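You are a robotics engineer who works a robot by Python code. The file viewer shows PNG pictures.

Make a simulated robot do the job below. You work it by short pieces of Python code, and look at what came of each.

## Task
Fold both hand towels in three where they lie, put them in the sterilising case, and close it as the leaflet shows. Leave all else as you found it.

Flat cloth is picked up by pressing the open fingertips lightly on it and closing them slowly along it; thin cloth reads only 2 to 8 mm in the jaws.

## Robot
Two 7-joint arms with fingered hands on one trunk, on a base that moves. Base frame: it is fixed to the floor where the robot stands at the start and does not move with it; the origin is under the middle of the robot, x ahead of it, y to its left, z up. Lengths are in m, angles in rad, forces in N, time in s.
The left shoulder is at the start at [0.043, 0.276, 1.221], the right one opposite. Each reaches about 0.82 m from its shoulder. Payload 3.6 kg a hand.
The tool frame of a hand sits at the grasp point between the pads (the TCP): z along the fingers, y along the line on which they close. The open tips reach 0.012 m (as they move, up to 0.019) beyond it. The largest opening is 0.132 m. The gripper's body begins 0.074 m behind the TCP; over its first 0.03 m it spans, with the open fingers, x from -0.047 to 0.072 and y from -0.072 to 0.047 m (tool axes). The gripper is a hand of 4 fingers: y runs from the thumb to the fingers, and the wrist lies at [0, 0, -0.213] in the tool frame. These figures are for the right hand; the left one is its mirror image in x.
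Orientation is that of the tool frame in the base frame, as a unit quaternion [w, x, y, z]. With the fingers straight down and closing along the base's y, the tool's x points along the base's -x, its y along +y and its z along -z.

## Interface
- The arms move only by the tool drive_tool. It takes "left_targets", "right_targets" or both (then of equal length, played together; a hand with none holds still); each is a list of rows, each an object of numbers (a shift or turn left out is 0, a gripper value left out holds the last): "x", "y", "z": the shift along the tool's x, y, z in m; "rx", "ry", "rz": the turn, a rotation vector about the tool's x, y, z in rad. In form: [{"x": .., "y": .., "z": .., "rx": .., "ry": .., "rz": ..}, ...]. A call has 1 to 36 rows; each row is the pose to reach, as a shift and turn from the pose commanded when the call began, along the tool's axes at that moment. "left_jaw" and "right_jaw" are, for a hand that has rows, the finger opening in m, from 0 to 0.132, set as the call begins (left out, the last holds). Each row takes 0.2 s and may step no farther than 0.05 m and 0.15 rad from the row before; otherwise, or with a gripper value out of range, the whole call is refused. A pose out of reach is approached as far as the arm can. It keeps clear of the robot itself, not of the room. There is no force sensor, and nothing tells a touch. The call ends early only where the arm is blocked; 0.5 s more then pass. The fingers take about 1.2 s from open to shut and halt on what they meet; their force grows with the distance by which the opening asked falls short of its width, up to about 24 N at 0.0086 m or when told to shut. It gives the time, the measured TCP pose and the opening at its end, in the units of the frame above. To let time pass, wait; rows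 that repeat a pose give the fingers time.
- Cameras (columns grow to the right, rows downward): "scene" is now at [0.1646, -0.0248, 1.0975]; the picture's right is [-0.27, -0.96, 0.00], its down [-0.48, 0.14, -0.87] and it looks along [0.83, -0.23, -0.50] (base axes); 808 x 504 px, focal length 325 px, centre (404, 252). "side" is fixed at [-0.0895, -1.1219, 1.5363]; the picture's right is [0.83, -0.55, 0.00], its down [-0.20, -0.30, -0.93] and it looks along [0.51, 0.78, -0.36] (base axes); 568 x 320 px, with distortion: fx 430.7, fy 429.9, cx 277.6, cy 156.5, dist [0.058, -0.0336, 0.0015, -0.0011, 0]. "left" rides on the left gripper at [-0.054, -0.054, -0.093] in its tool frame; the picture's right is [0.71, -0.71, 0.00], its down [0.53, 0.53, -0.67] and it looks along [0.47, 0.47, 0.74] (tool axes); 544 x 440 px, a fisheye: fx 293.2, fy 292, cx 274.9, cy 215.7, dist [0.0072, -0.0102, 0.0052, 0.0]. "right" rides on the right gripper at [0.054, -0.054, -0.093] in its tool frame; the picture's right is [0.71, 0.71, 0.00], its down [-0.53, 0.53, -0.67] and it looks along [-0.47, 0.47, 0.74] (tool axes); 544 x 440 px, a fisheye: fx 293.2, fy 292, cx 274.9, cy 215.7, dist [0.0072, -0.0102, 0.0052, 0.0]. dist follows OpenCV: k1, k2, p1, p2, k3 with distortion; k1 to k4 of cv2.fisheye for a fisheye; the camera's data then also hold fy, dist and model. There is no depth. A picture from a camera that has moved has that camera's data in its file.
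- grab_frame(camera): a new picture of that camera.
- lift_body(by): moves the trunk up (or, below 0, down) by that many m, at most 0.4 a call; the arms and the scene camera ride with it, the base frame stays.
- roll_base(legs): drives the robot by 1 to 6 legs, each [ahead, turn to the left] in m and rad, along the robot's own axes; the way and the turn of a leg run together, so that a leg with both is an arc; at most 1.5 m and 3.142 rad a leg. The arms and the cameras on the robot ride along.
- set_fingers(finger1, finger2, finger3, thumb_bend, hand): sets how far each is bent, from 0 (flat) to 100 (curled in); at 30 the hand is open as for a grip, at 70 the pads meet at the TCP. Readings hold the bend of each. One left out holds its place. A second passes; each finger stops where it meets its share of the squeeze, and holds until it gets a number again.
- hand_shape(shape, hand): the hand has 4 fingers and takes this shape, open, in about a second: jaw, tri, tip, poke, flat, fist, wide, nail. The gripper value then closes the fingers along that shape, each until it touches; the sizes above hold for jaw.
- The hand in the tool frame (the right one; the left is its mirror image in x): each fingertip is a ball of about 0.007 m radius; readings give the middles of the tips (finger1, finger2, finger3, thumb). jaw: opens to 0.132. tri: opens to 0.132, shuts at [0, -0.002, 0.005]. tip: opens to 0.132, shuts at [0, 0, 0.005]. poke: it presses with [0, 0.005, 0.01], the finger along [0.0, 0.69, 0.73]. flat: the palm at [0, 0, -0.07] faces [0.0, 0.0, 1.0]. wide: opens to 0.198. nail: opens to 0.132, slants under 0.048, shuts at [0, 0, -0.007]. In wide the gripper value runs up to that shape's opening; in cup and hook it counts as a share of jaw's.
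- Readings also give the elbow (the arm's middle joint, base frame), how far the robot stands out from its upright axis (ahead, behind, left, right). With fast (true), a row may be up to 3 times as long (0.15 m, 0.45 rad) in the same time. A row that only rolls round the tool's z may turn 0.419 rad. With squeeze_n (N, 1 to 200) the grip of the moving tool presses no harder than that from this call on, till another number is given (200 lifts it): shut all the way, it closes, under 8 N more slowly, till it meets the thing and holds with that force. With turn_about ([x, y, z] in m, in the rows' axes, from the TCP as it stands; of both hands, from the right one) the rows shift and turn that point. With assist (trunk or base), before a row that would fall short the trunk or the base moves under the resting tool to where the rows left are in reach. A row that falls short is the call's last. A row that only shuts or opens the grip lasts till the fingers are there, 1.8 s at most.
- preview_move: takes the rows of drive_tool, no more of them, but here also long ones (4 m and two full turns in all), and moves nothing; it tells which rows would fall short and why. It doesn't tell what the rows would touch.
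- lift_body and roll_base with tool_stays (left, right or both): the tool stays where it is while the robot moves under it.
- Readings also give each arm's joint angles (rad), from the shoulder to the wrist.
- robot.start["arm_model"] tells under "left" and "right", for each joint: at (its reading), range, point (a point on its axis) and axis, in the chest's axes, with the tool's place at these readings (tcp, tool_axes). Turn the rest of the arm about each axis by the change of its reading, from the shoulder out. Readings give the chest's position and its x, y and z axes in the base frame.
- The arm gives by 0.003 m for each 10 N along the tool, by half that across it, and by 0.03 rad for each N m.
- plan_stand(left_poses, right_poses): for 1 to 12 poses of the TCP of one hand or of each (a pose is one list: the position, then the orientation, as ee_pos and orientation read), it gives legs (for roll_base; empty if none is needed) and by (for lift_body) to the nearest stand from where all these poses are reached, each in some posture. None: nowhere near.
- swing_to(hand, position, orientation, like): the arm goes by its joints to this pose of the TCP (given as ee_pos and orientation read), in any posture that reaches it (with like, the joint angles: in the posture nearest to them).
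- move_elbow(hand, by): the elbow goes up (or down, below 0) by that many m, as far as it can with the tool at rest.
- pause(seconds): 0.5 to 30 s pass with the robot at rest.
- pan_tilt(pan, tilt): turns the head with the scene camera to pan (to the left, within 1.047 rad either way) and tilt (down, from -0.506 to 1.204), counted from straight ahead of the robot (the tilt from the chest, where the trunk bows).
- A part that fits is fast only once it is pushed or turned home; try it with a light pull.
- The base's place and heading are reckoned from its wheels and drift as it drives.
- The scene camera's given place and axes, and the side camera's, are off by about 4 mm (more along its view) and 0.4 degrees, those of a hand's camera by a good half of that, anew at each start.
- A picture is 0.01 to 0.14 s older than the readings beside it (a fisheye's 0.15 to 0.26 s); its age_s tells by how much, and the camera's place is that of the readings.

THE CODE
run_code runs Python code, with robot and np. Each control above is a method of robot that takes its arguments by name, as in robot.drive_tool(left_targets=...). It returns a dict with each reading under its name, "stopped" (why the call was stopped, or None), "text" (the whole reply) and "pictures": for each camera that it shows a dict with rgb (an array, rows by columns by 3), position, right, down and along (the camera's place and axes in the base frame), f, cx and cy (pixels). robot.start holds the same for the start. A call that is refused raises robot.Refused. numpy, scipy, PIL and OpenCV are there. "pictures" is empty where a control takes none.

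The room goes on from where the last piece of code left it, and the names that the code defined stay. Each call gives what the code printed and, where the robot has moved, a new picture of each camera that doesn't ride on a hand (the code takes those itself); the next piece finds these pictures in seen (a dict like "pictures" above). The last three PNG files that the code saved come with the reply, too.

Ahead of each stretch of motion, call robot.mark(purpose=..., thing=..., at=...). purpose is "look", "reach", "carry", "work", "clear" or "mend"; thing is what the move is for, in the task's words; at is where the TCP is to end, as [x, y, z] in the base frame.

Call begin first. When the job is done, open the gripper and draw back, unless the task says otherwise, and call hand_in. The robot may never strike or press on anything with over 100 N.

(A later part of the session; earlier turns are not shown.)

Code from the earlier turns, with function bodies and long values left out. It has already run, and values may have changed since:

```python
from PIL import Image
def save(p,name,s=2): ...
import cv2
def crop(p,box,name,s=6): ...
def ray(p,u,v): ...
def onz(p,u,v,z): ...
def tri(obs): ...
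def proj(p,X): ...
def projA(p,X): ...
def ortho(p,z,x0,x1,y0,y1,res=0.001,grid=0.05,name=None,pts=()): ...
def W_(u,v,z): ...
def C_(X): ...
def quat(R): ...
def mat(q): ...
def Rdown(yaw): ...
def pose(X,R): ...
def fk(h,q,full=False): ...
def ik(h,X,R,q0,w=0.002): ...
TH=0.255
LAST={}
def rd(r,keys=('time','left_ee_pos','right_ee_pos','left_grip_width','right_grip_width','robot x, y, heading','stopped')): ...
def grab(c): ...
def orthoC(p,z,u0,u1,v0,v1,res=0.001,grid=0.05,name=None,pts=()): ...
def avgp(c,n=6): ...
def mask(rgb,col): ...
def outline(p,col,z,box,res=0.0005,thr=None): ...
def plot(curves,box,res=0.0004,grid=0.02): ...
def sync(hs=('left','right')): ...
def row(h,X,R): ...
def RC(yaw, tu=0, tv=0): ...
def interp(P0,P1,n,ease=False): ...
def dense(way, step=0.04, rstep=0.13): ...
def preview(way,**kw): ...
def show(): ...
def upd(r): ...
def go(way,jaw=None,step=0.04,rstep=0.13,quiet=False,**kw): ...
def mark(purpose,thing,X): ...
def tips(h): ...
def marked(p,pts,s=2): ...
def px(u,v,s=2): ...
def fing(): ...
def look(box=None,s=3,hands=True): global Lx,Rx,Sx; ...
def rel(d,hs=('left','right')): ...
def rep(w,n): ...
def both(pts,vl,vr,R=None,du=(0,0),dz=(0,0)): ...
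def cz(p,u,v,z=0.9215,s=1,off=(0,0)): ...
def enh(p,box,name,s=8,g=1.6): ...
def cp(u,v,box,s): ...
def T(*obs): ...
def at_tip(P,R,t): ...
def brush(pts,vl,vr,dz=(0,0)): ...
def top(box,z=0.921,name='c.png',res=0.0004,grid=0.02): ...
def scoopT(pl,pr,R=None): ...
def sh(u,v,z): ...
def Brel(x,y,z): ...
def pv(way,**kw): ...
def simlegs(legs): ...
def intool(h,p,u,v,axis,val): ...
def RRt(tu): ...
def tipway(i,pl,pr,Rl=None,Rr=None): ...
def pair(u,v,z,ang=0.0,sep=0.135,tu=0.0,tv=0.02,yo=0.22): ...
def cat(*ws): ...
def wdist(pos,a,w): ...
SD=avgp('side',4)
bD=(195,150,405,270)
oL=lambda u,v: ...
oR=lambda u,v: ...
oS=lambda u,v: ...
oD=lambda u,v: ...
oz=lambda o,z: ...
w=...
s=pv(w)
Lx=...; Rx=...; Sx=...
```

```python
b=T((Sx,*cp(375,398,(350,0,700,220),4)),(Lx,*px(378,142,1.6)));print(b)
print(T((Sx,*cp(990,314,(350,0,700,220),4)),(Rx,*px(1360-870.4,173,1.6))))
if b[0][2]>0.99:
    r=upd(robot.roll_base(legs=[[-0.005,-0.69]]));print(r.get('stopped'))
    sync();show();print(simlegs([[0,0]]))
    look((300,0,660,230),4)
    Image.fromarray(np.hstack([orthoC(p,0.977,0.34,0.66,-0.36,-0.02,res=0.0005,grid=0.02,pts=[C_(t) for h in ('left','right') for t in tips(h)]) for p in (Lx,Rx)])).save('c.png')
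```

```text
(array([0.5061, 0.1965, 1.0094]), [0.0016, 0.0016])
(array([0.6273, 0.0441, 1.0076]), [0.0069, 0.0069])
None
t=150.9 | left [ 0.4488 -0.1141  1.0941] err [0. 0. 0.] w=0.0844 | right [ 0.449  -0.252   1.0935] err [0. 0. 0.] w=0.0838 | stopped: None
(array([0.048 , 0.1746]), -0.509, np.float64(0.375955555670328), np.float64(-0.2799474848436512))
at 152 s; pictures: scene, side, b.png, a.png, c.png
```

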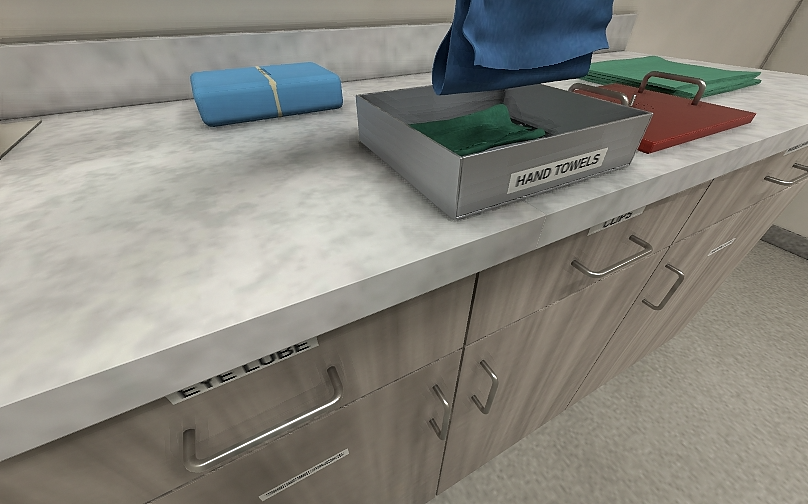

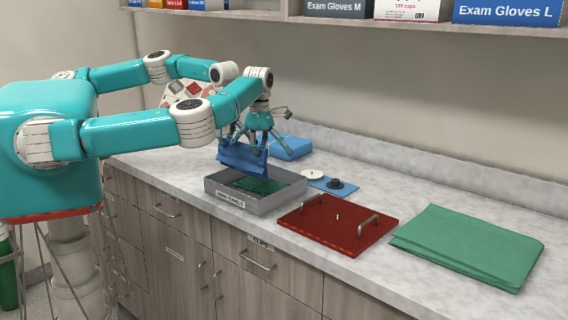

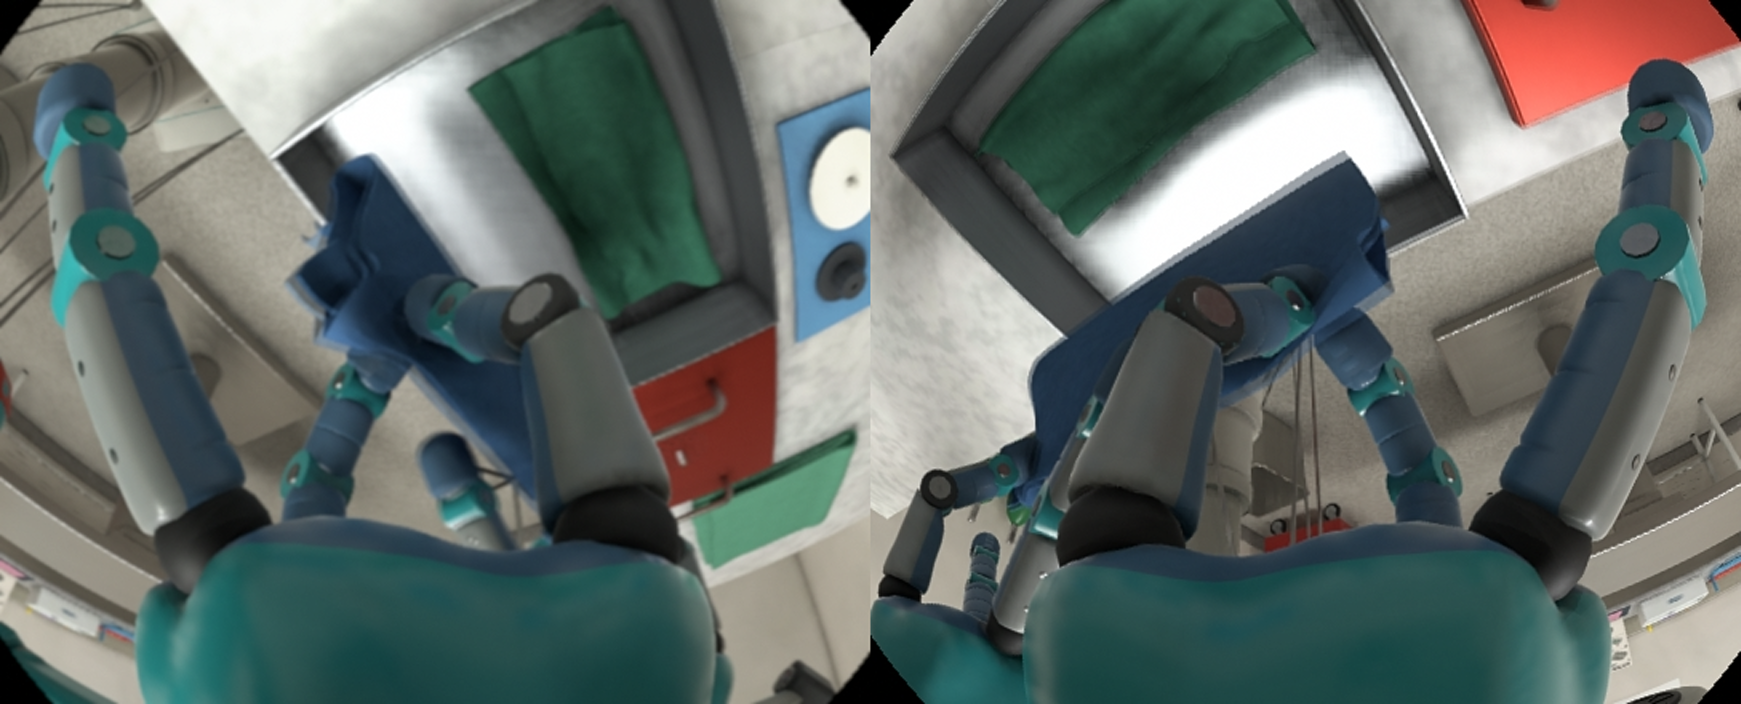

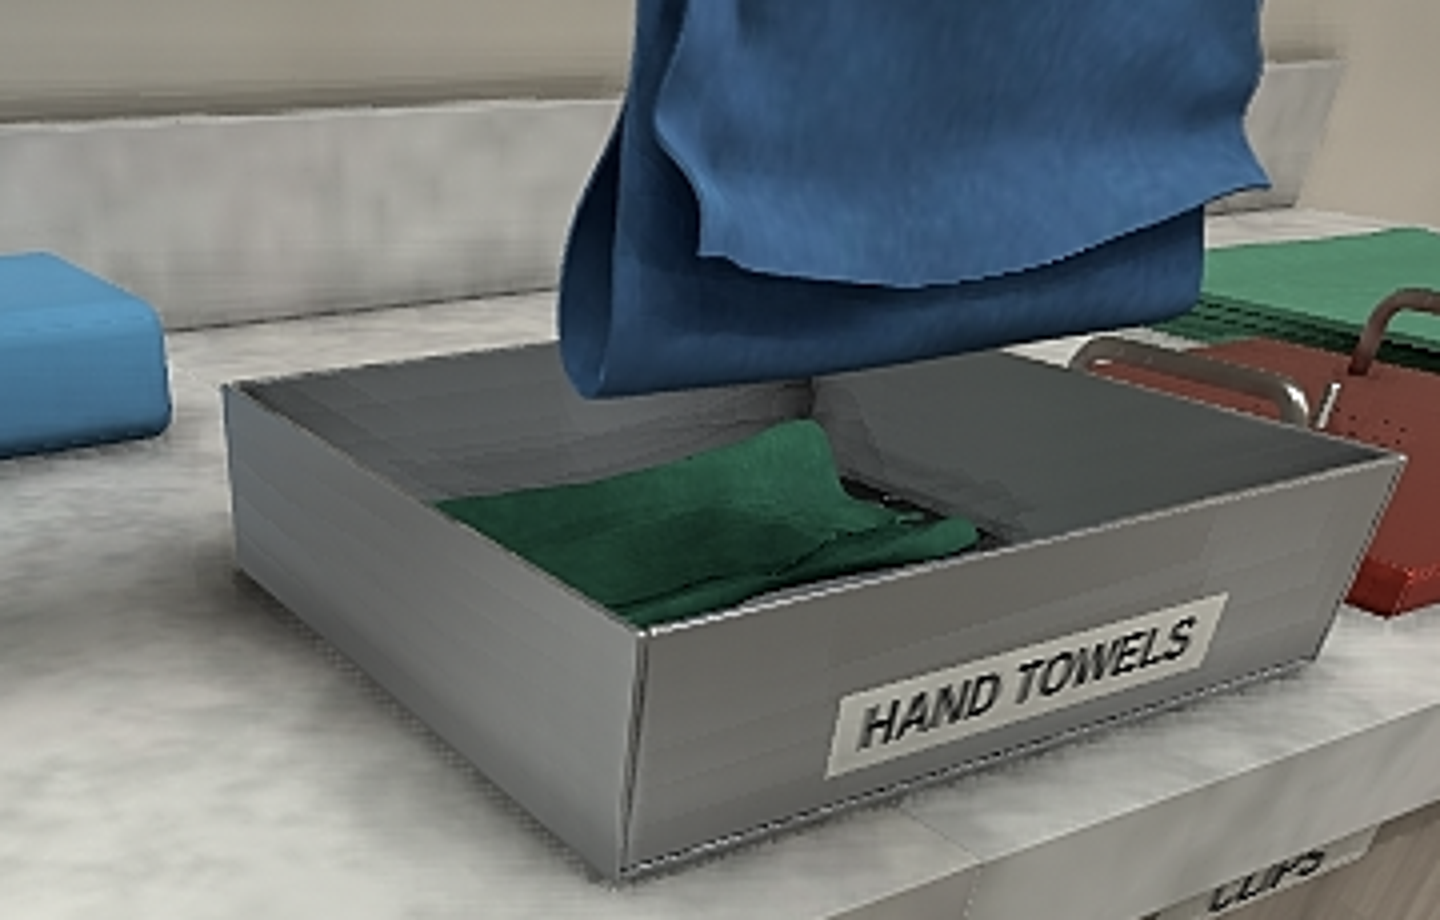

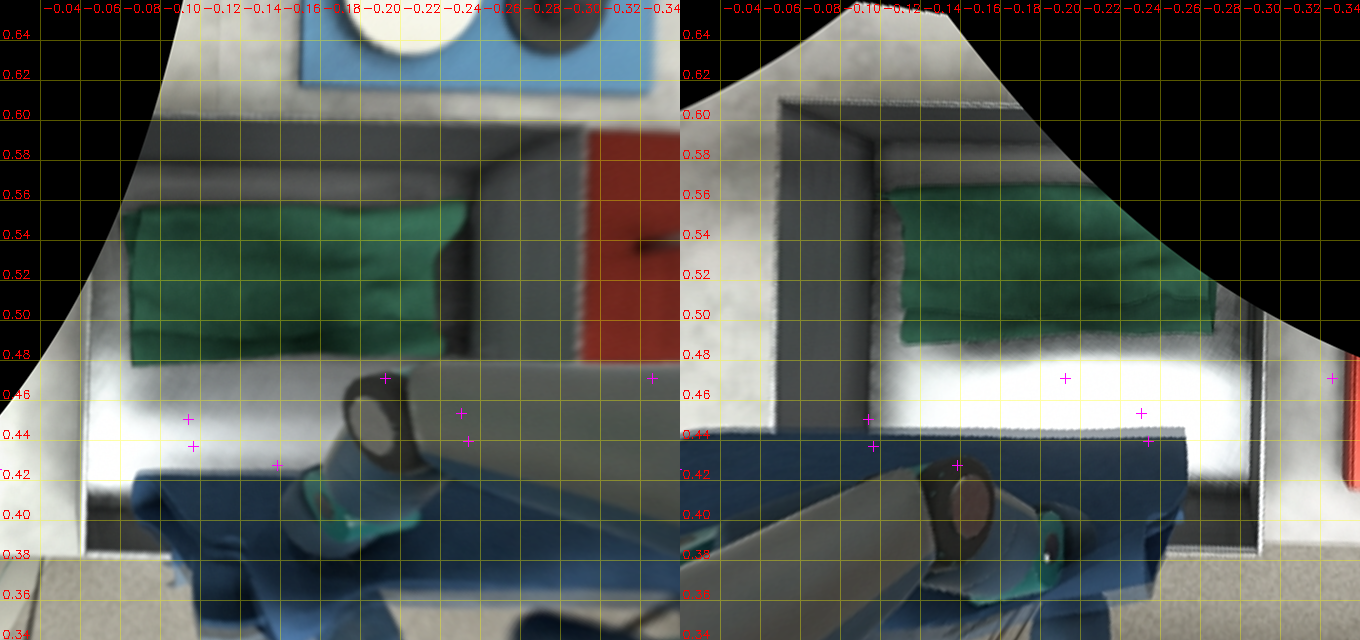

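```python
VC=-0.189
w1=cat(pair(0.43,VC,1.06,0,0.136),pair(0.427,VC,1.035,0,0.136),pair(0.426,VC,1.015,0,0.136))
w2=cat(pair(0.432,VC,1.002,0,0.136),pair(0.447,VC,0.987,0,0.136),pair(0.466,VC,0.97,0,0.136),pair(0.481,VC,0.955,0,0.136))
s=pv(cat(w1,w2));print(s)
if 'every row' in s:
    go(cat(w1,w2),step=0.03);fing()
    look((320,0,680,230),4)
```

```text
every row is in reach
t=156.7 | left [ 0.48   -0.1216  0.9542] err [-0.001  -0.0006 -0.0008] w=0.0844 | right [ 0.4808 -0.2559  0.9551] err [-0.0002  0.0011  0.0001] w=0.0838 | stopped: None
   left [0.0, 69.0, 0.0, 71.0] [-0.0002  0.0119  0.0016  0.0002 -0.0017  0.0021] tipz [0.9674 0.9526 0.9669 0.9521] rot [-0.0044  0.0011  0.0002]
   right [4.0, 71.0, 8.0, 71.0] [-0.0003  0.0096  0.0012 -0.0005 -0.0045  0.004 ] tipz [0.9682 0.954  0.9614 0.951 ] rot [-0.0053  0.0061  0.0046]
at 157 s; pictures: scene, side, b.png, a.png
```

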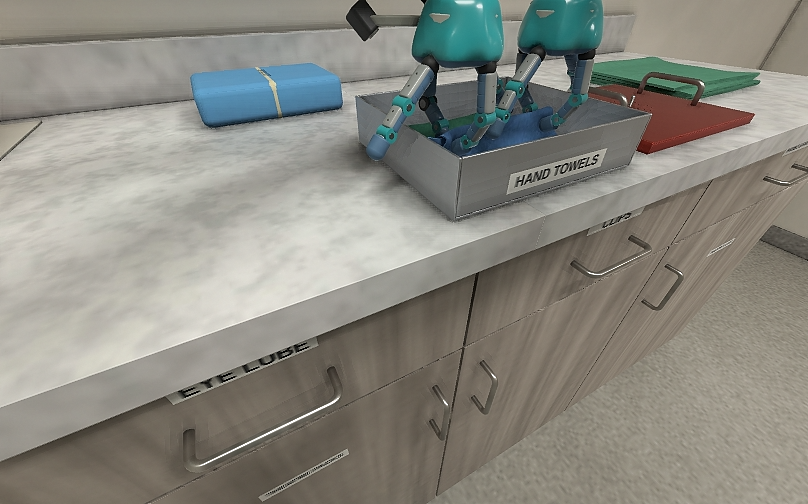

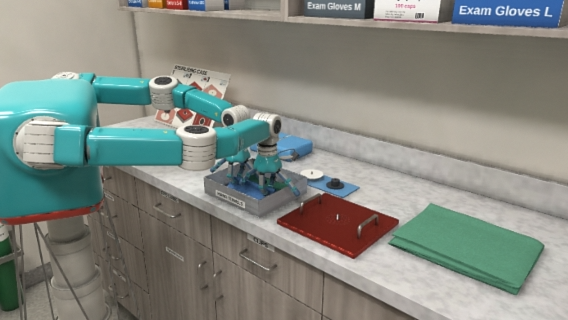

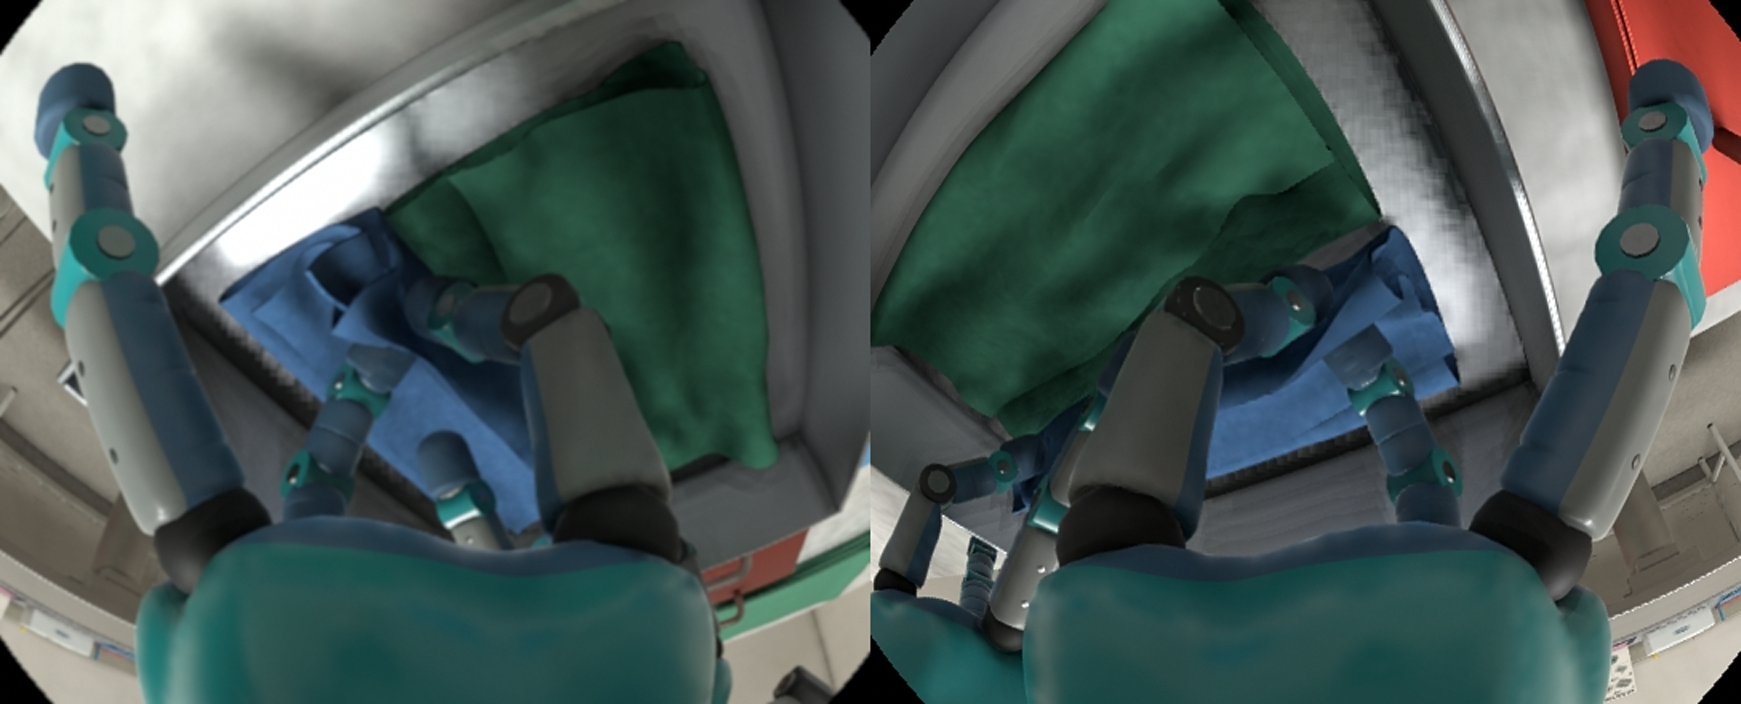

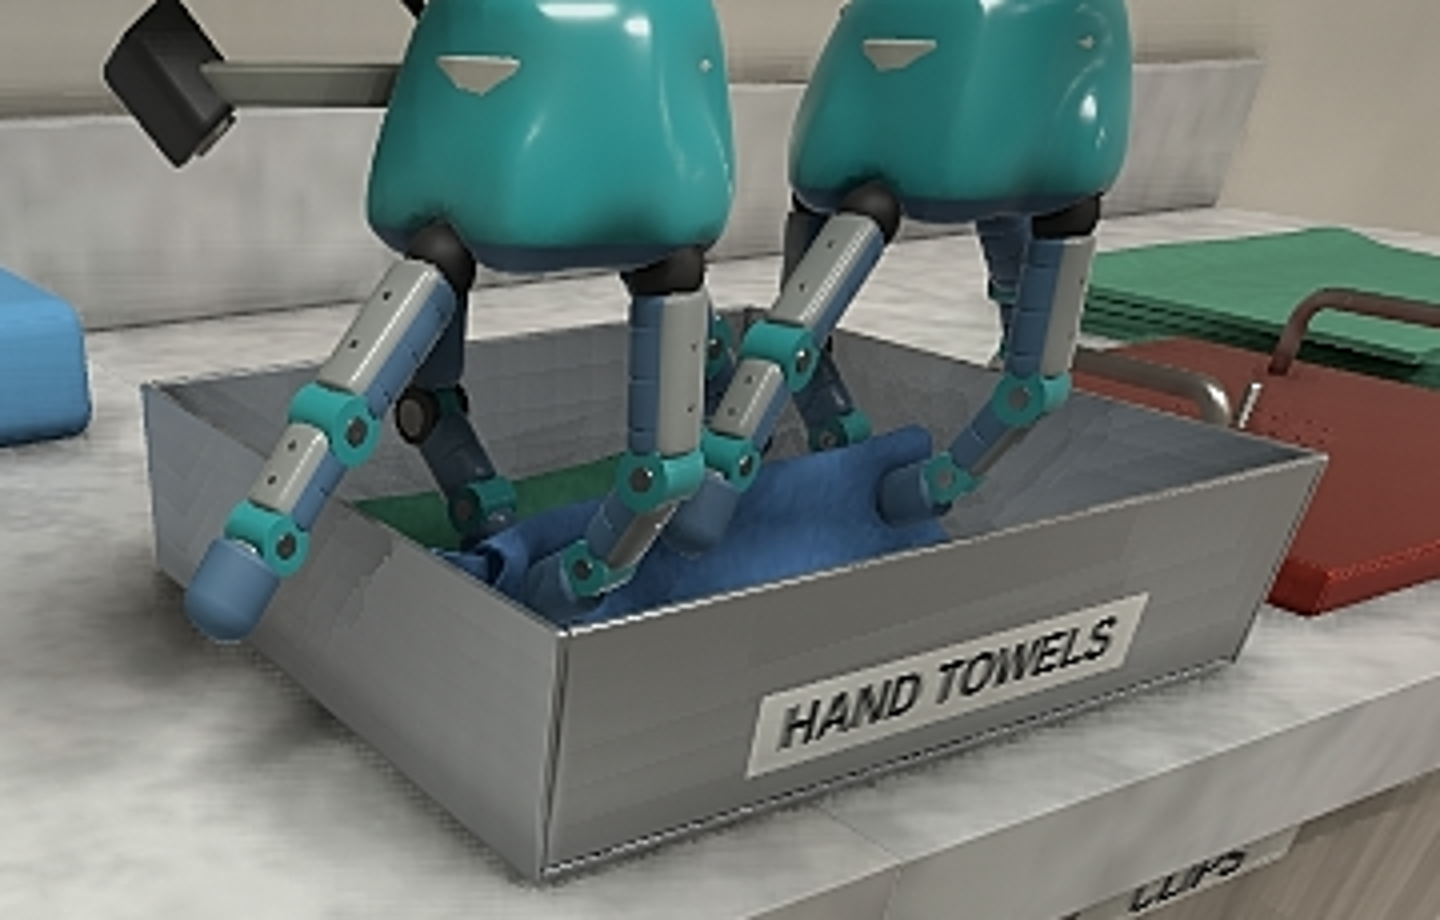

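```python
go(pair(0.489,VC,0.947,0,0.136),quiet=True)
mark('clear','blue hand towel',W_(0.48,-0.257,1.05))
upd(robot.set_fingers(finger2=63,thumb_bend=56,hand='left'));upd(robot.set_fingers(finger2=63,thumb_bend=56,hand='right'))
w=cat(pair(0.495,VC,0.965,0,0.136),pair(0.492,VC,1.0,0,0.136),pair(0.47,VC,1.055,0,0.14))
s=pv(w);print(s)
if 'every row' in s:
    go(w);fing()
    look((340,50,670,230),4)
    top((0.37,0.62,-0.33,-0.05),z=0.928)
```

```text
every row is in reach
t=162.3 | left [ 0.4695 -0.1202  1.055 ] err [-0.0005 -0.0012  0.    ] w=0.0891 | right [ 0.4687 -0.2593  1.0538] err [-0.0013 -0.0003 -0.0012] w=0.0878 | stopped: None
   left [0.0, 63.0, 0.0, 56.0] [ 0.0005  0.0181  0.0046  0.001  -0.0302  0.0055] tipz [1.0683 1.0503 1.0676 1.0496] rot [-0.003  -0.0003  0.0002]
   right [4.0, 63.0, 8.0, 56.0] [ 0.      0.0179  0.0053  0.0003 -0.0299  0.0058] tipz [1.0669 1.0487 1.06   1.0477] rot [-0.0054  0.0033  0.0036]
at 162 s; pictures: scene, side, b.png, a.png, c.png
```

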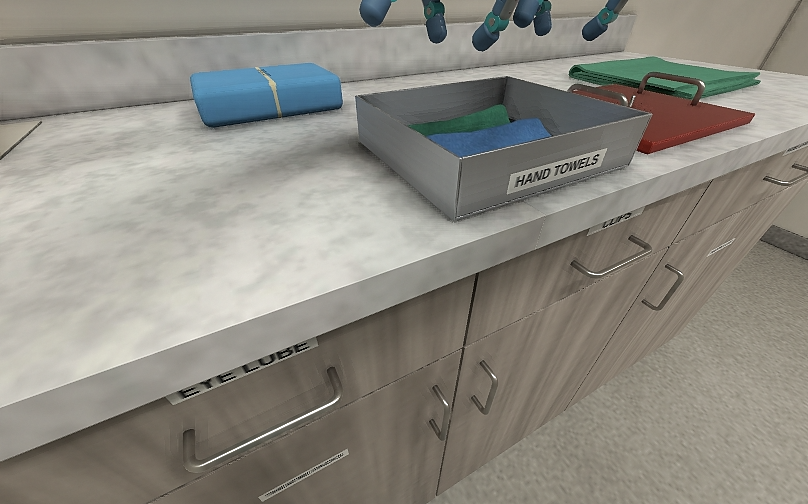

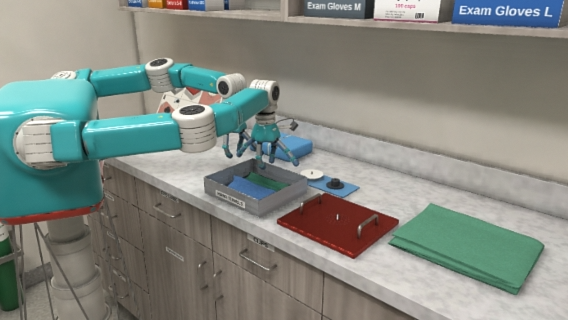

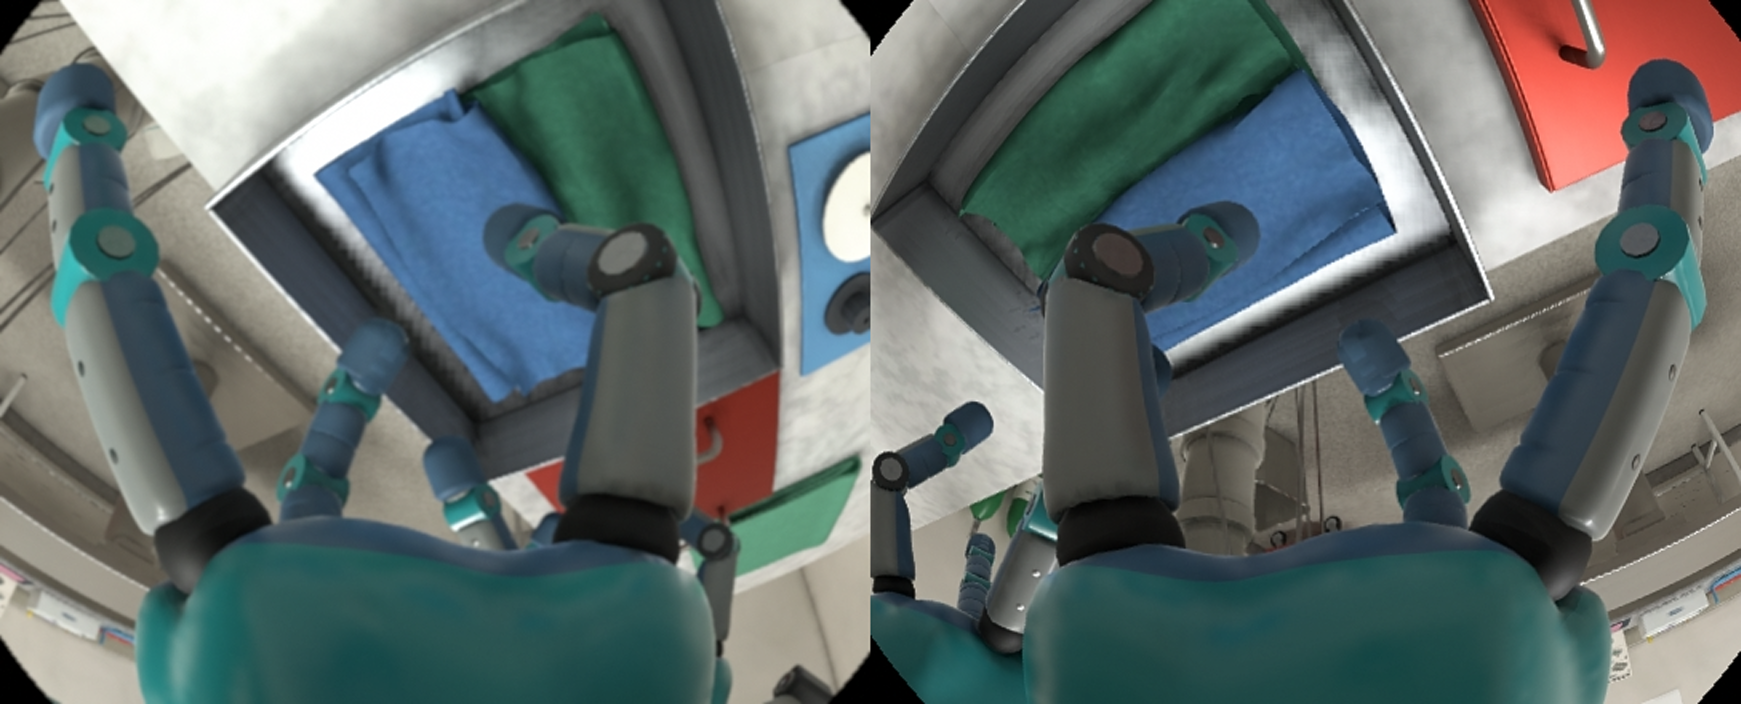

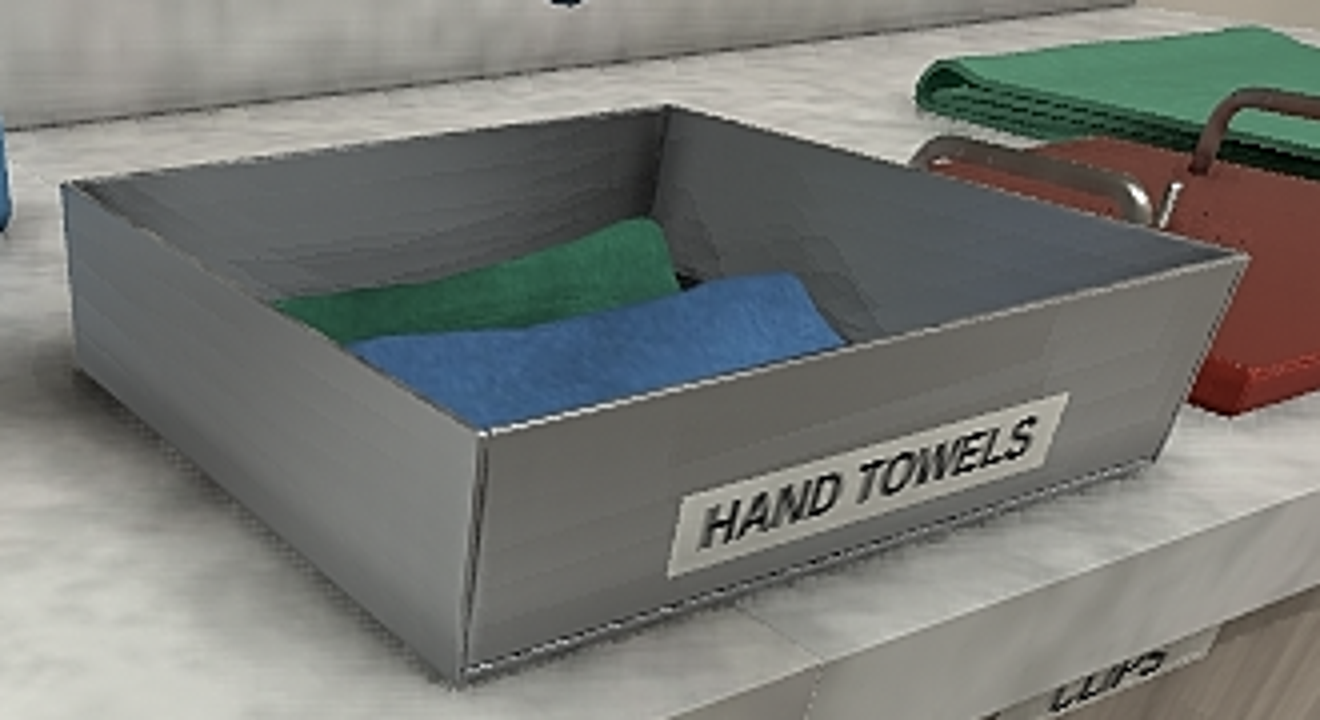

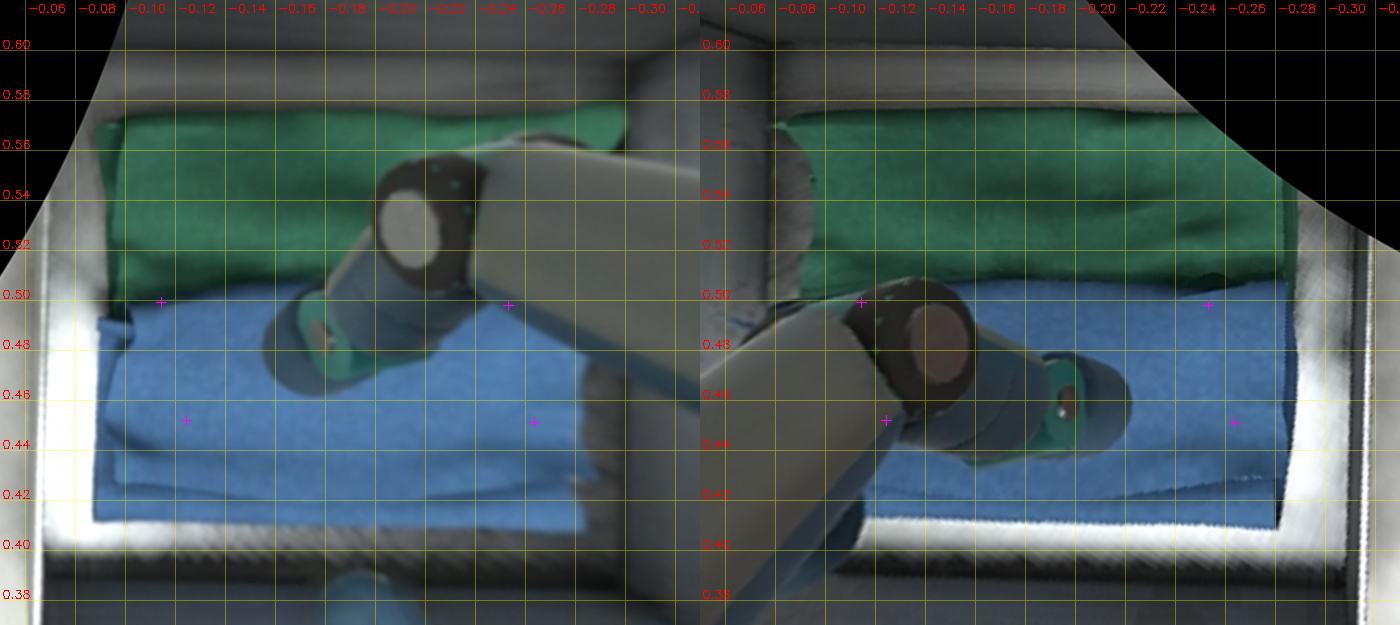

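```python
Image.fromarray(np.hstack([orthoC(p,0.0,-1.2,0.5,-1.8,0.6,res=0.004,grid=0.2) for p in (Lx,Rx)])).save('a.png')
orthoC(Sx,0.0,-1.2,0.5,-1.8,0.6,res=0.003,grid=0.2,name='b.png')
enh(Rx,(340,120,544,440),'c.png',4,1.2)
print(LAST['stands out'])
```

```text
[0.686, 0.259, 0.352, 0.412]
at 162 s; pictures: a.png, b.png, c.png
```

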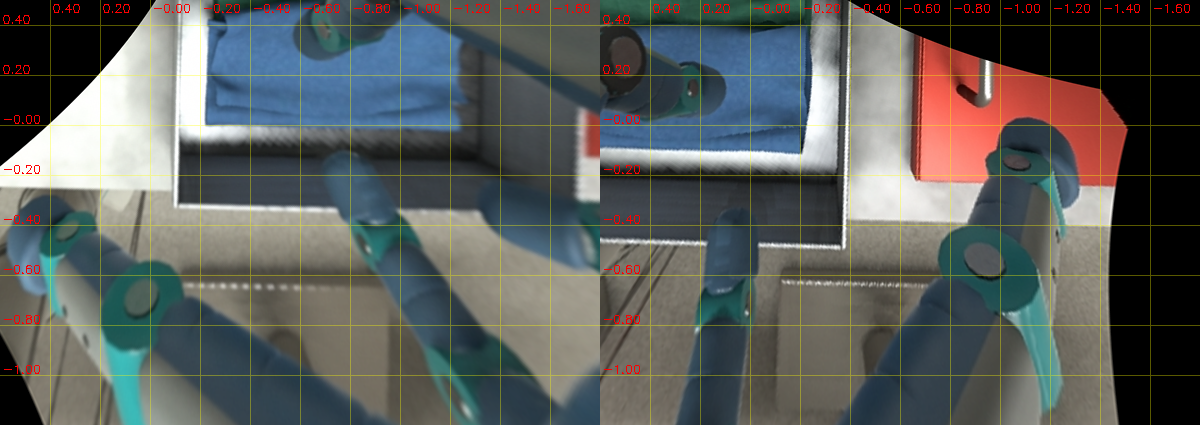

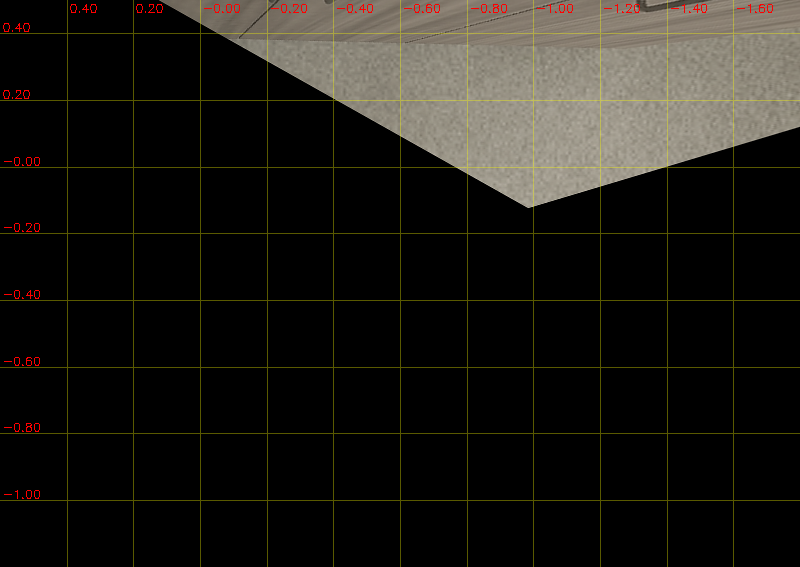

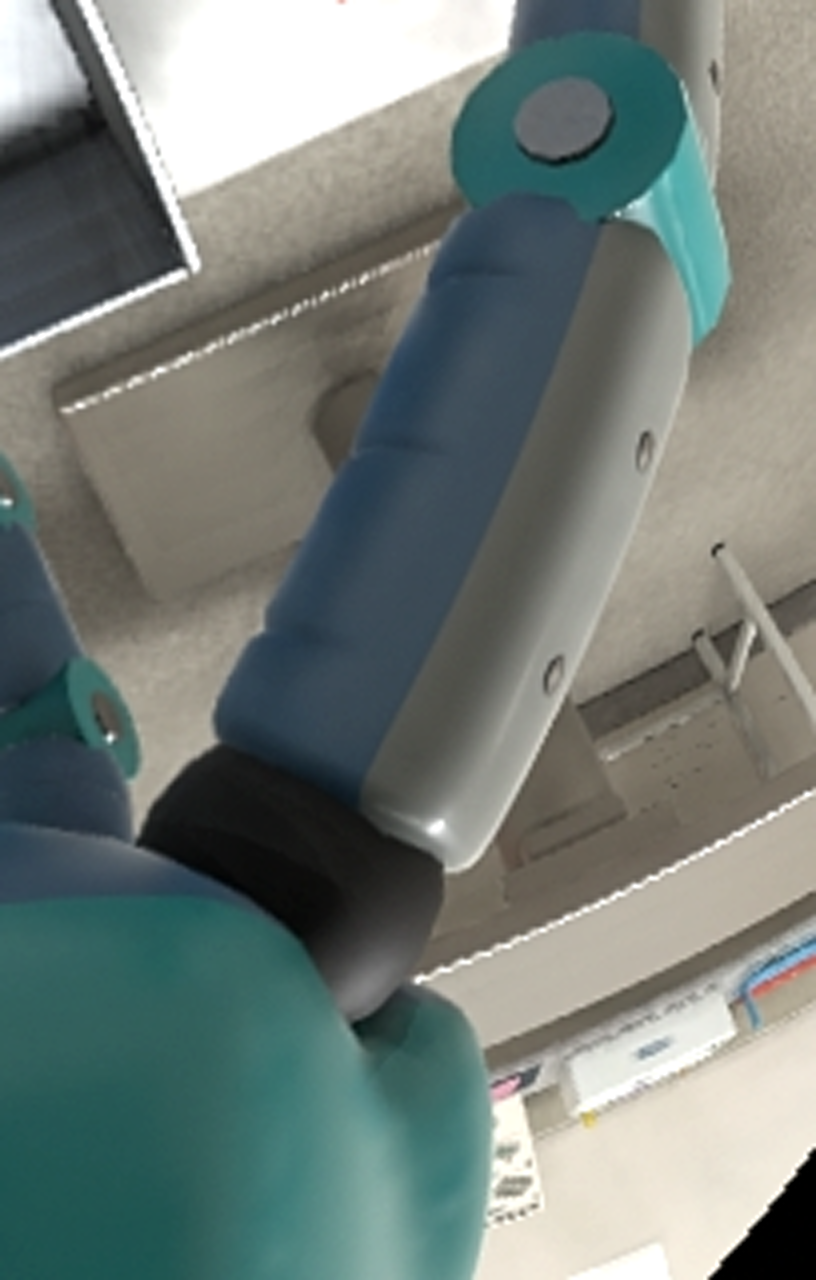

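```python
for z in (0.8,0.85,0.9): print('table edge',z,oz((Rx,*cp(600,890,(340,120,544,440),4)),z))
off=np.array([0.385,-0.064,0])-np.array([0.4146,-0.0385,0]);print(off)
oD=lambda u,v:(SD,*cp(u,v,bD,7))
print('cap',oz(oD(981,247),0.926)+off,cz(Lx,852,304,0.926,1.6))
for z in (0.935,0.945): print('disc',oz(oD(818,170),z)+off)
print('mat',[oz(oD(*q),0.921)+off for q in ((1155,262),(1037,332))],cz(Lx,789,146,0.921,1.6),cz(Lx,803,375,0.921,1.6))
print('handles feet',[oz(oD(*q),0.934)+off for q in ((745,447),(876,373),(1148,615),(1271,522))],'pin',oz(oD(997,490),0.934)+off)
for q in ((755,372),(868,308),(1160,535),(1265,455)):
    print([np.round(oz(oD(*q),z)+off,3) for z in (0.97,0.975,0.98)])
```

```text
table edge 0.8 [-0.938  -0.5537  0.8   ]
table edge 0.85 [-0.7277 -0.5173  0.85  ]
table edge 0.9 [-0.5175 -0.4809  0.9   ]
[-0.0296 -0.0255  0.    ]
cap [ 0.7079 -0.3512  0.926 ] [ 0.6977 -0.3527  0.926 ]
disc [ 0.7127 -0.2487  0.935 ]
disc [ 0.6942 -0.2626  0.945 ]
mat [array([ 0.7587, -0.4165,  0.921 ]), array([ 0.6582, -0.4169,  0.921 ])] [ 0.6532 -0.2003  0.921 ] [ 0.6498 -0.4189  0.921 ]
handles feet [array([ 0.4662, -0.4015,  0.934 ]), array([ 0.5558, -0.4018,  0.934 ]), array([ 0.4664, -0.594 ,  0.934 ]), array([ 0.5577, -0.593 ,  0.934 ])] pin [ 0.5063 -0.499   0.934 ]
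[array([ 0.466, -0.406,  0.97 ]), array([ 0.459, -0.412,  0.975]), array([ 0.451, -0.418,  0.98 ])]
[array([ 0.545, -0.404,  0.97 ]), array([ 0.537, -0.41 ,  0.975]), array([ 0.528, -0.416,  0.98 ])]
[array([ 0.465, -0.597,  0.97 ]), array([ 0.457, -0.602,  0.975]), array([ 0.45 , -0.606,  0.98 ])]
[array([ 0.544, -0.595,  0.97 ]), array([ 0.536, -0.599,  0.975]), array([ 0.527, -0.604,  0.98 ])]
at 162 s; pictures: none, as the robot has not moved
```

```python
p,a,_,_=simlegs([[0,0]])
def bpose(x,y,z,yaw): return (Brel(x,y,z),RC(yaw+a))
wl={'left':[bpose(0.405,-0.095,1.04,3*np.pi/4)],'right':[bpose(0.405,-0.287,1.04,np.pi/4)]}
print(pv(wl))
seq=cat(wl,{'left':[bpose(0.405,-0.097,0.965,3*np.pi/4)],'right':[bpose(0.405,-0.289,0.965,np.pi/4)]},
 {'left':[bpose(0.405,-0.097,1.04,3*np.pi/4)],'right':[bpose(0.405,-0.289,1.04,np.pi/4)]},
 {'left':[bpose(0.39,0.214,1.04,3*np.pi/4)],'right':[bpose(0.39,0.022,1.04,np.pi/4)]},
 {'left':[bpose(0.39,0.214,1.0,3*np.pi/4)],'right':[bpose(0.39,0.022,1.0,np.pi/4)]})
print(pv(seq))
print(LAST["left joints allow a turn about the tool's z of"],LAST["right joints allow a turn about the tool's z of"])
def sim2(legs,d=0.048):
    bx=LAST['robot x, y, heading'];p=C_([bx[0],bx[1],0])[:2];a=bx[2]-TH;p=p+d*np.array([np.cos(a),np.sin(a)]);mx=-1;mn=1
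    for s,t in legs:
        for i in range(50):
            a+=t/100;p=p+s/50*np.array([np.cos(a),np.sin(a)]);a+=t/100
            o=p[0]-d*np.cos(a);e=0.25*abs(np.cos(a))+0.225*abs(np.sin(a));mx=max(mx,o+e);mn=min(mn,o-e)
        print(np.round(p-d*np.array([np.cos(a),np.sin(a)]),3),round(a,2),round(mx,3),round(mn,3));mx=-1
sim2([[-0.08,-0.35],[0,-0.712],[0.48,0],[0,0.9],[0.06,0.671]])
```

```text
every row is in reach
every row is in reach
[4.712, -1.222] [2.967, -2.967]
[-0.003  0.238] -0.86 0.375 -0.337
[0.028 0.25 ] -1.57 0.33 -0.337
[ 0.027 -0.23 ] -1.57 0.254 -0.337
[-0.01  -0.248] -0.67 0.33 -0.346
[ 0.035 -0.298] -0.0 0.326 -0.346
at 162 s; pictures: scene, side
```

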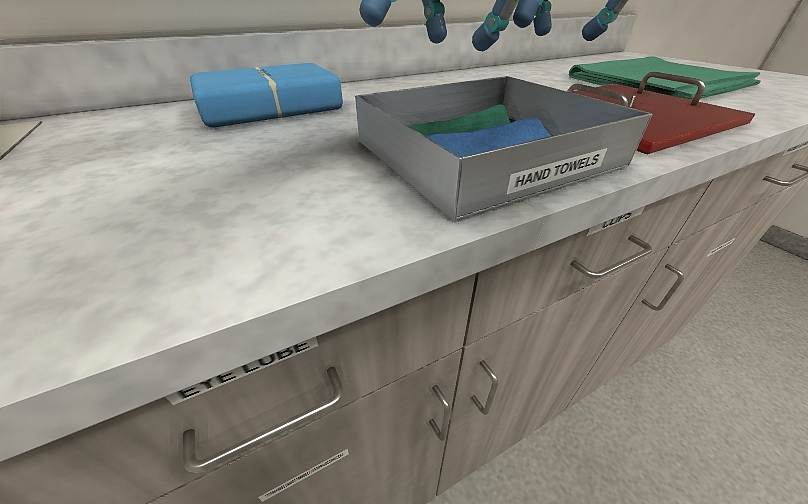

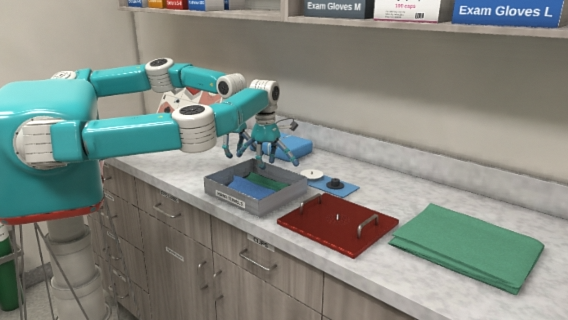

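```python
mark('reach','lid of the sterilising case',W_(0.51,-0.594,0.965))
upd(robot.hand_shape(shape='jaw',hand='left'));upd(robot.hand_shape(shape='jaw',hand='right'))
go(wl,jaw=0.06)
r=upd(robot.roll_base(legs=[[-0.075,-0.35],[0,-0.712],[0.485,0],[0,0.9],[0.07,0.671]]));print(r.get('stopped'))
sync();show();print(simlegs([[0,0]]))
look((0,0,808,330),2)
```

```text
t=167.0 | left [ 0.3528 -0.108   1.0397] err [-0.002  -0.0017 -0.0003] w=0.0603 | right [ 0.2608 -0.2731  1.0396] err [-0.0001  0.0006 -0.0004] w=0.0607 | stopped: None
None
t=177.8 | left [ 0.4597 -0.4151  1.0394] err [0. 0. 0.] w=0.0603 | right [ 0.4605 -0.6061  1.0402] err [0. 0. 0.] w=0.0607 | stopped: None
(array([ 0.0536, -0.3161]), 0.007000000000000006, np.float64(0.30515679439046633), np.float64(-0.19798092993461755))
at 178 s; pictures: scene, side, b.png, a.png
```

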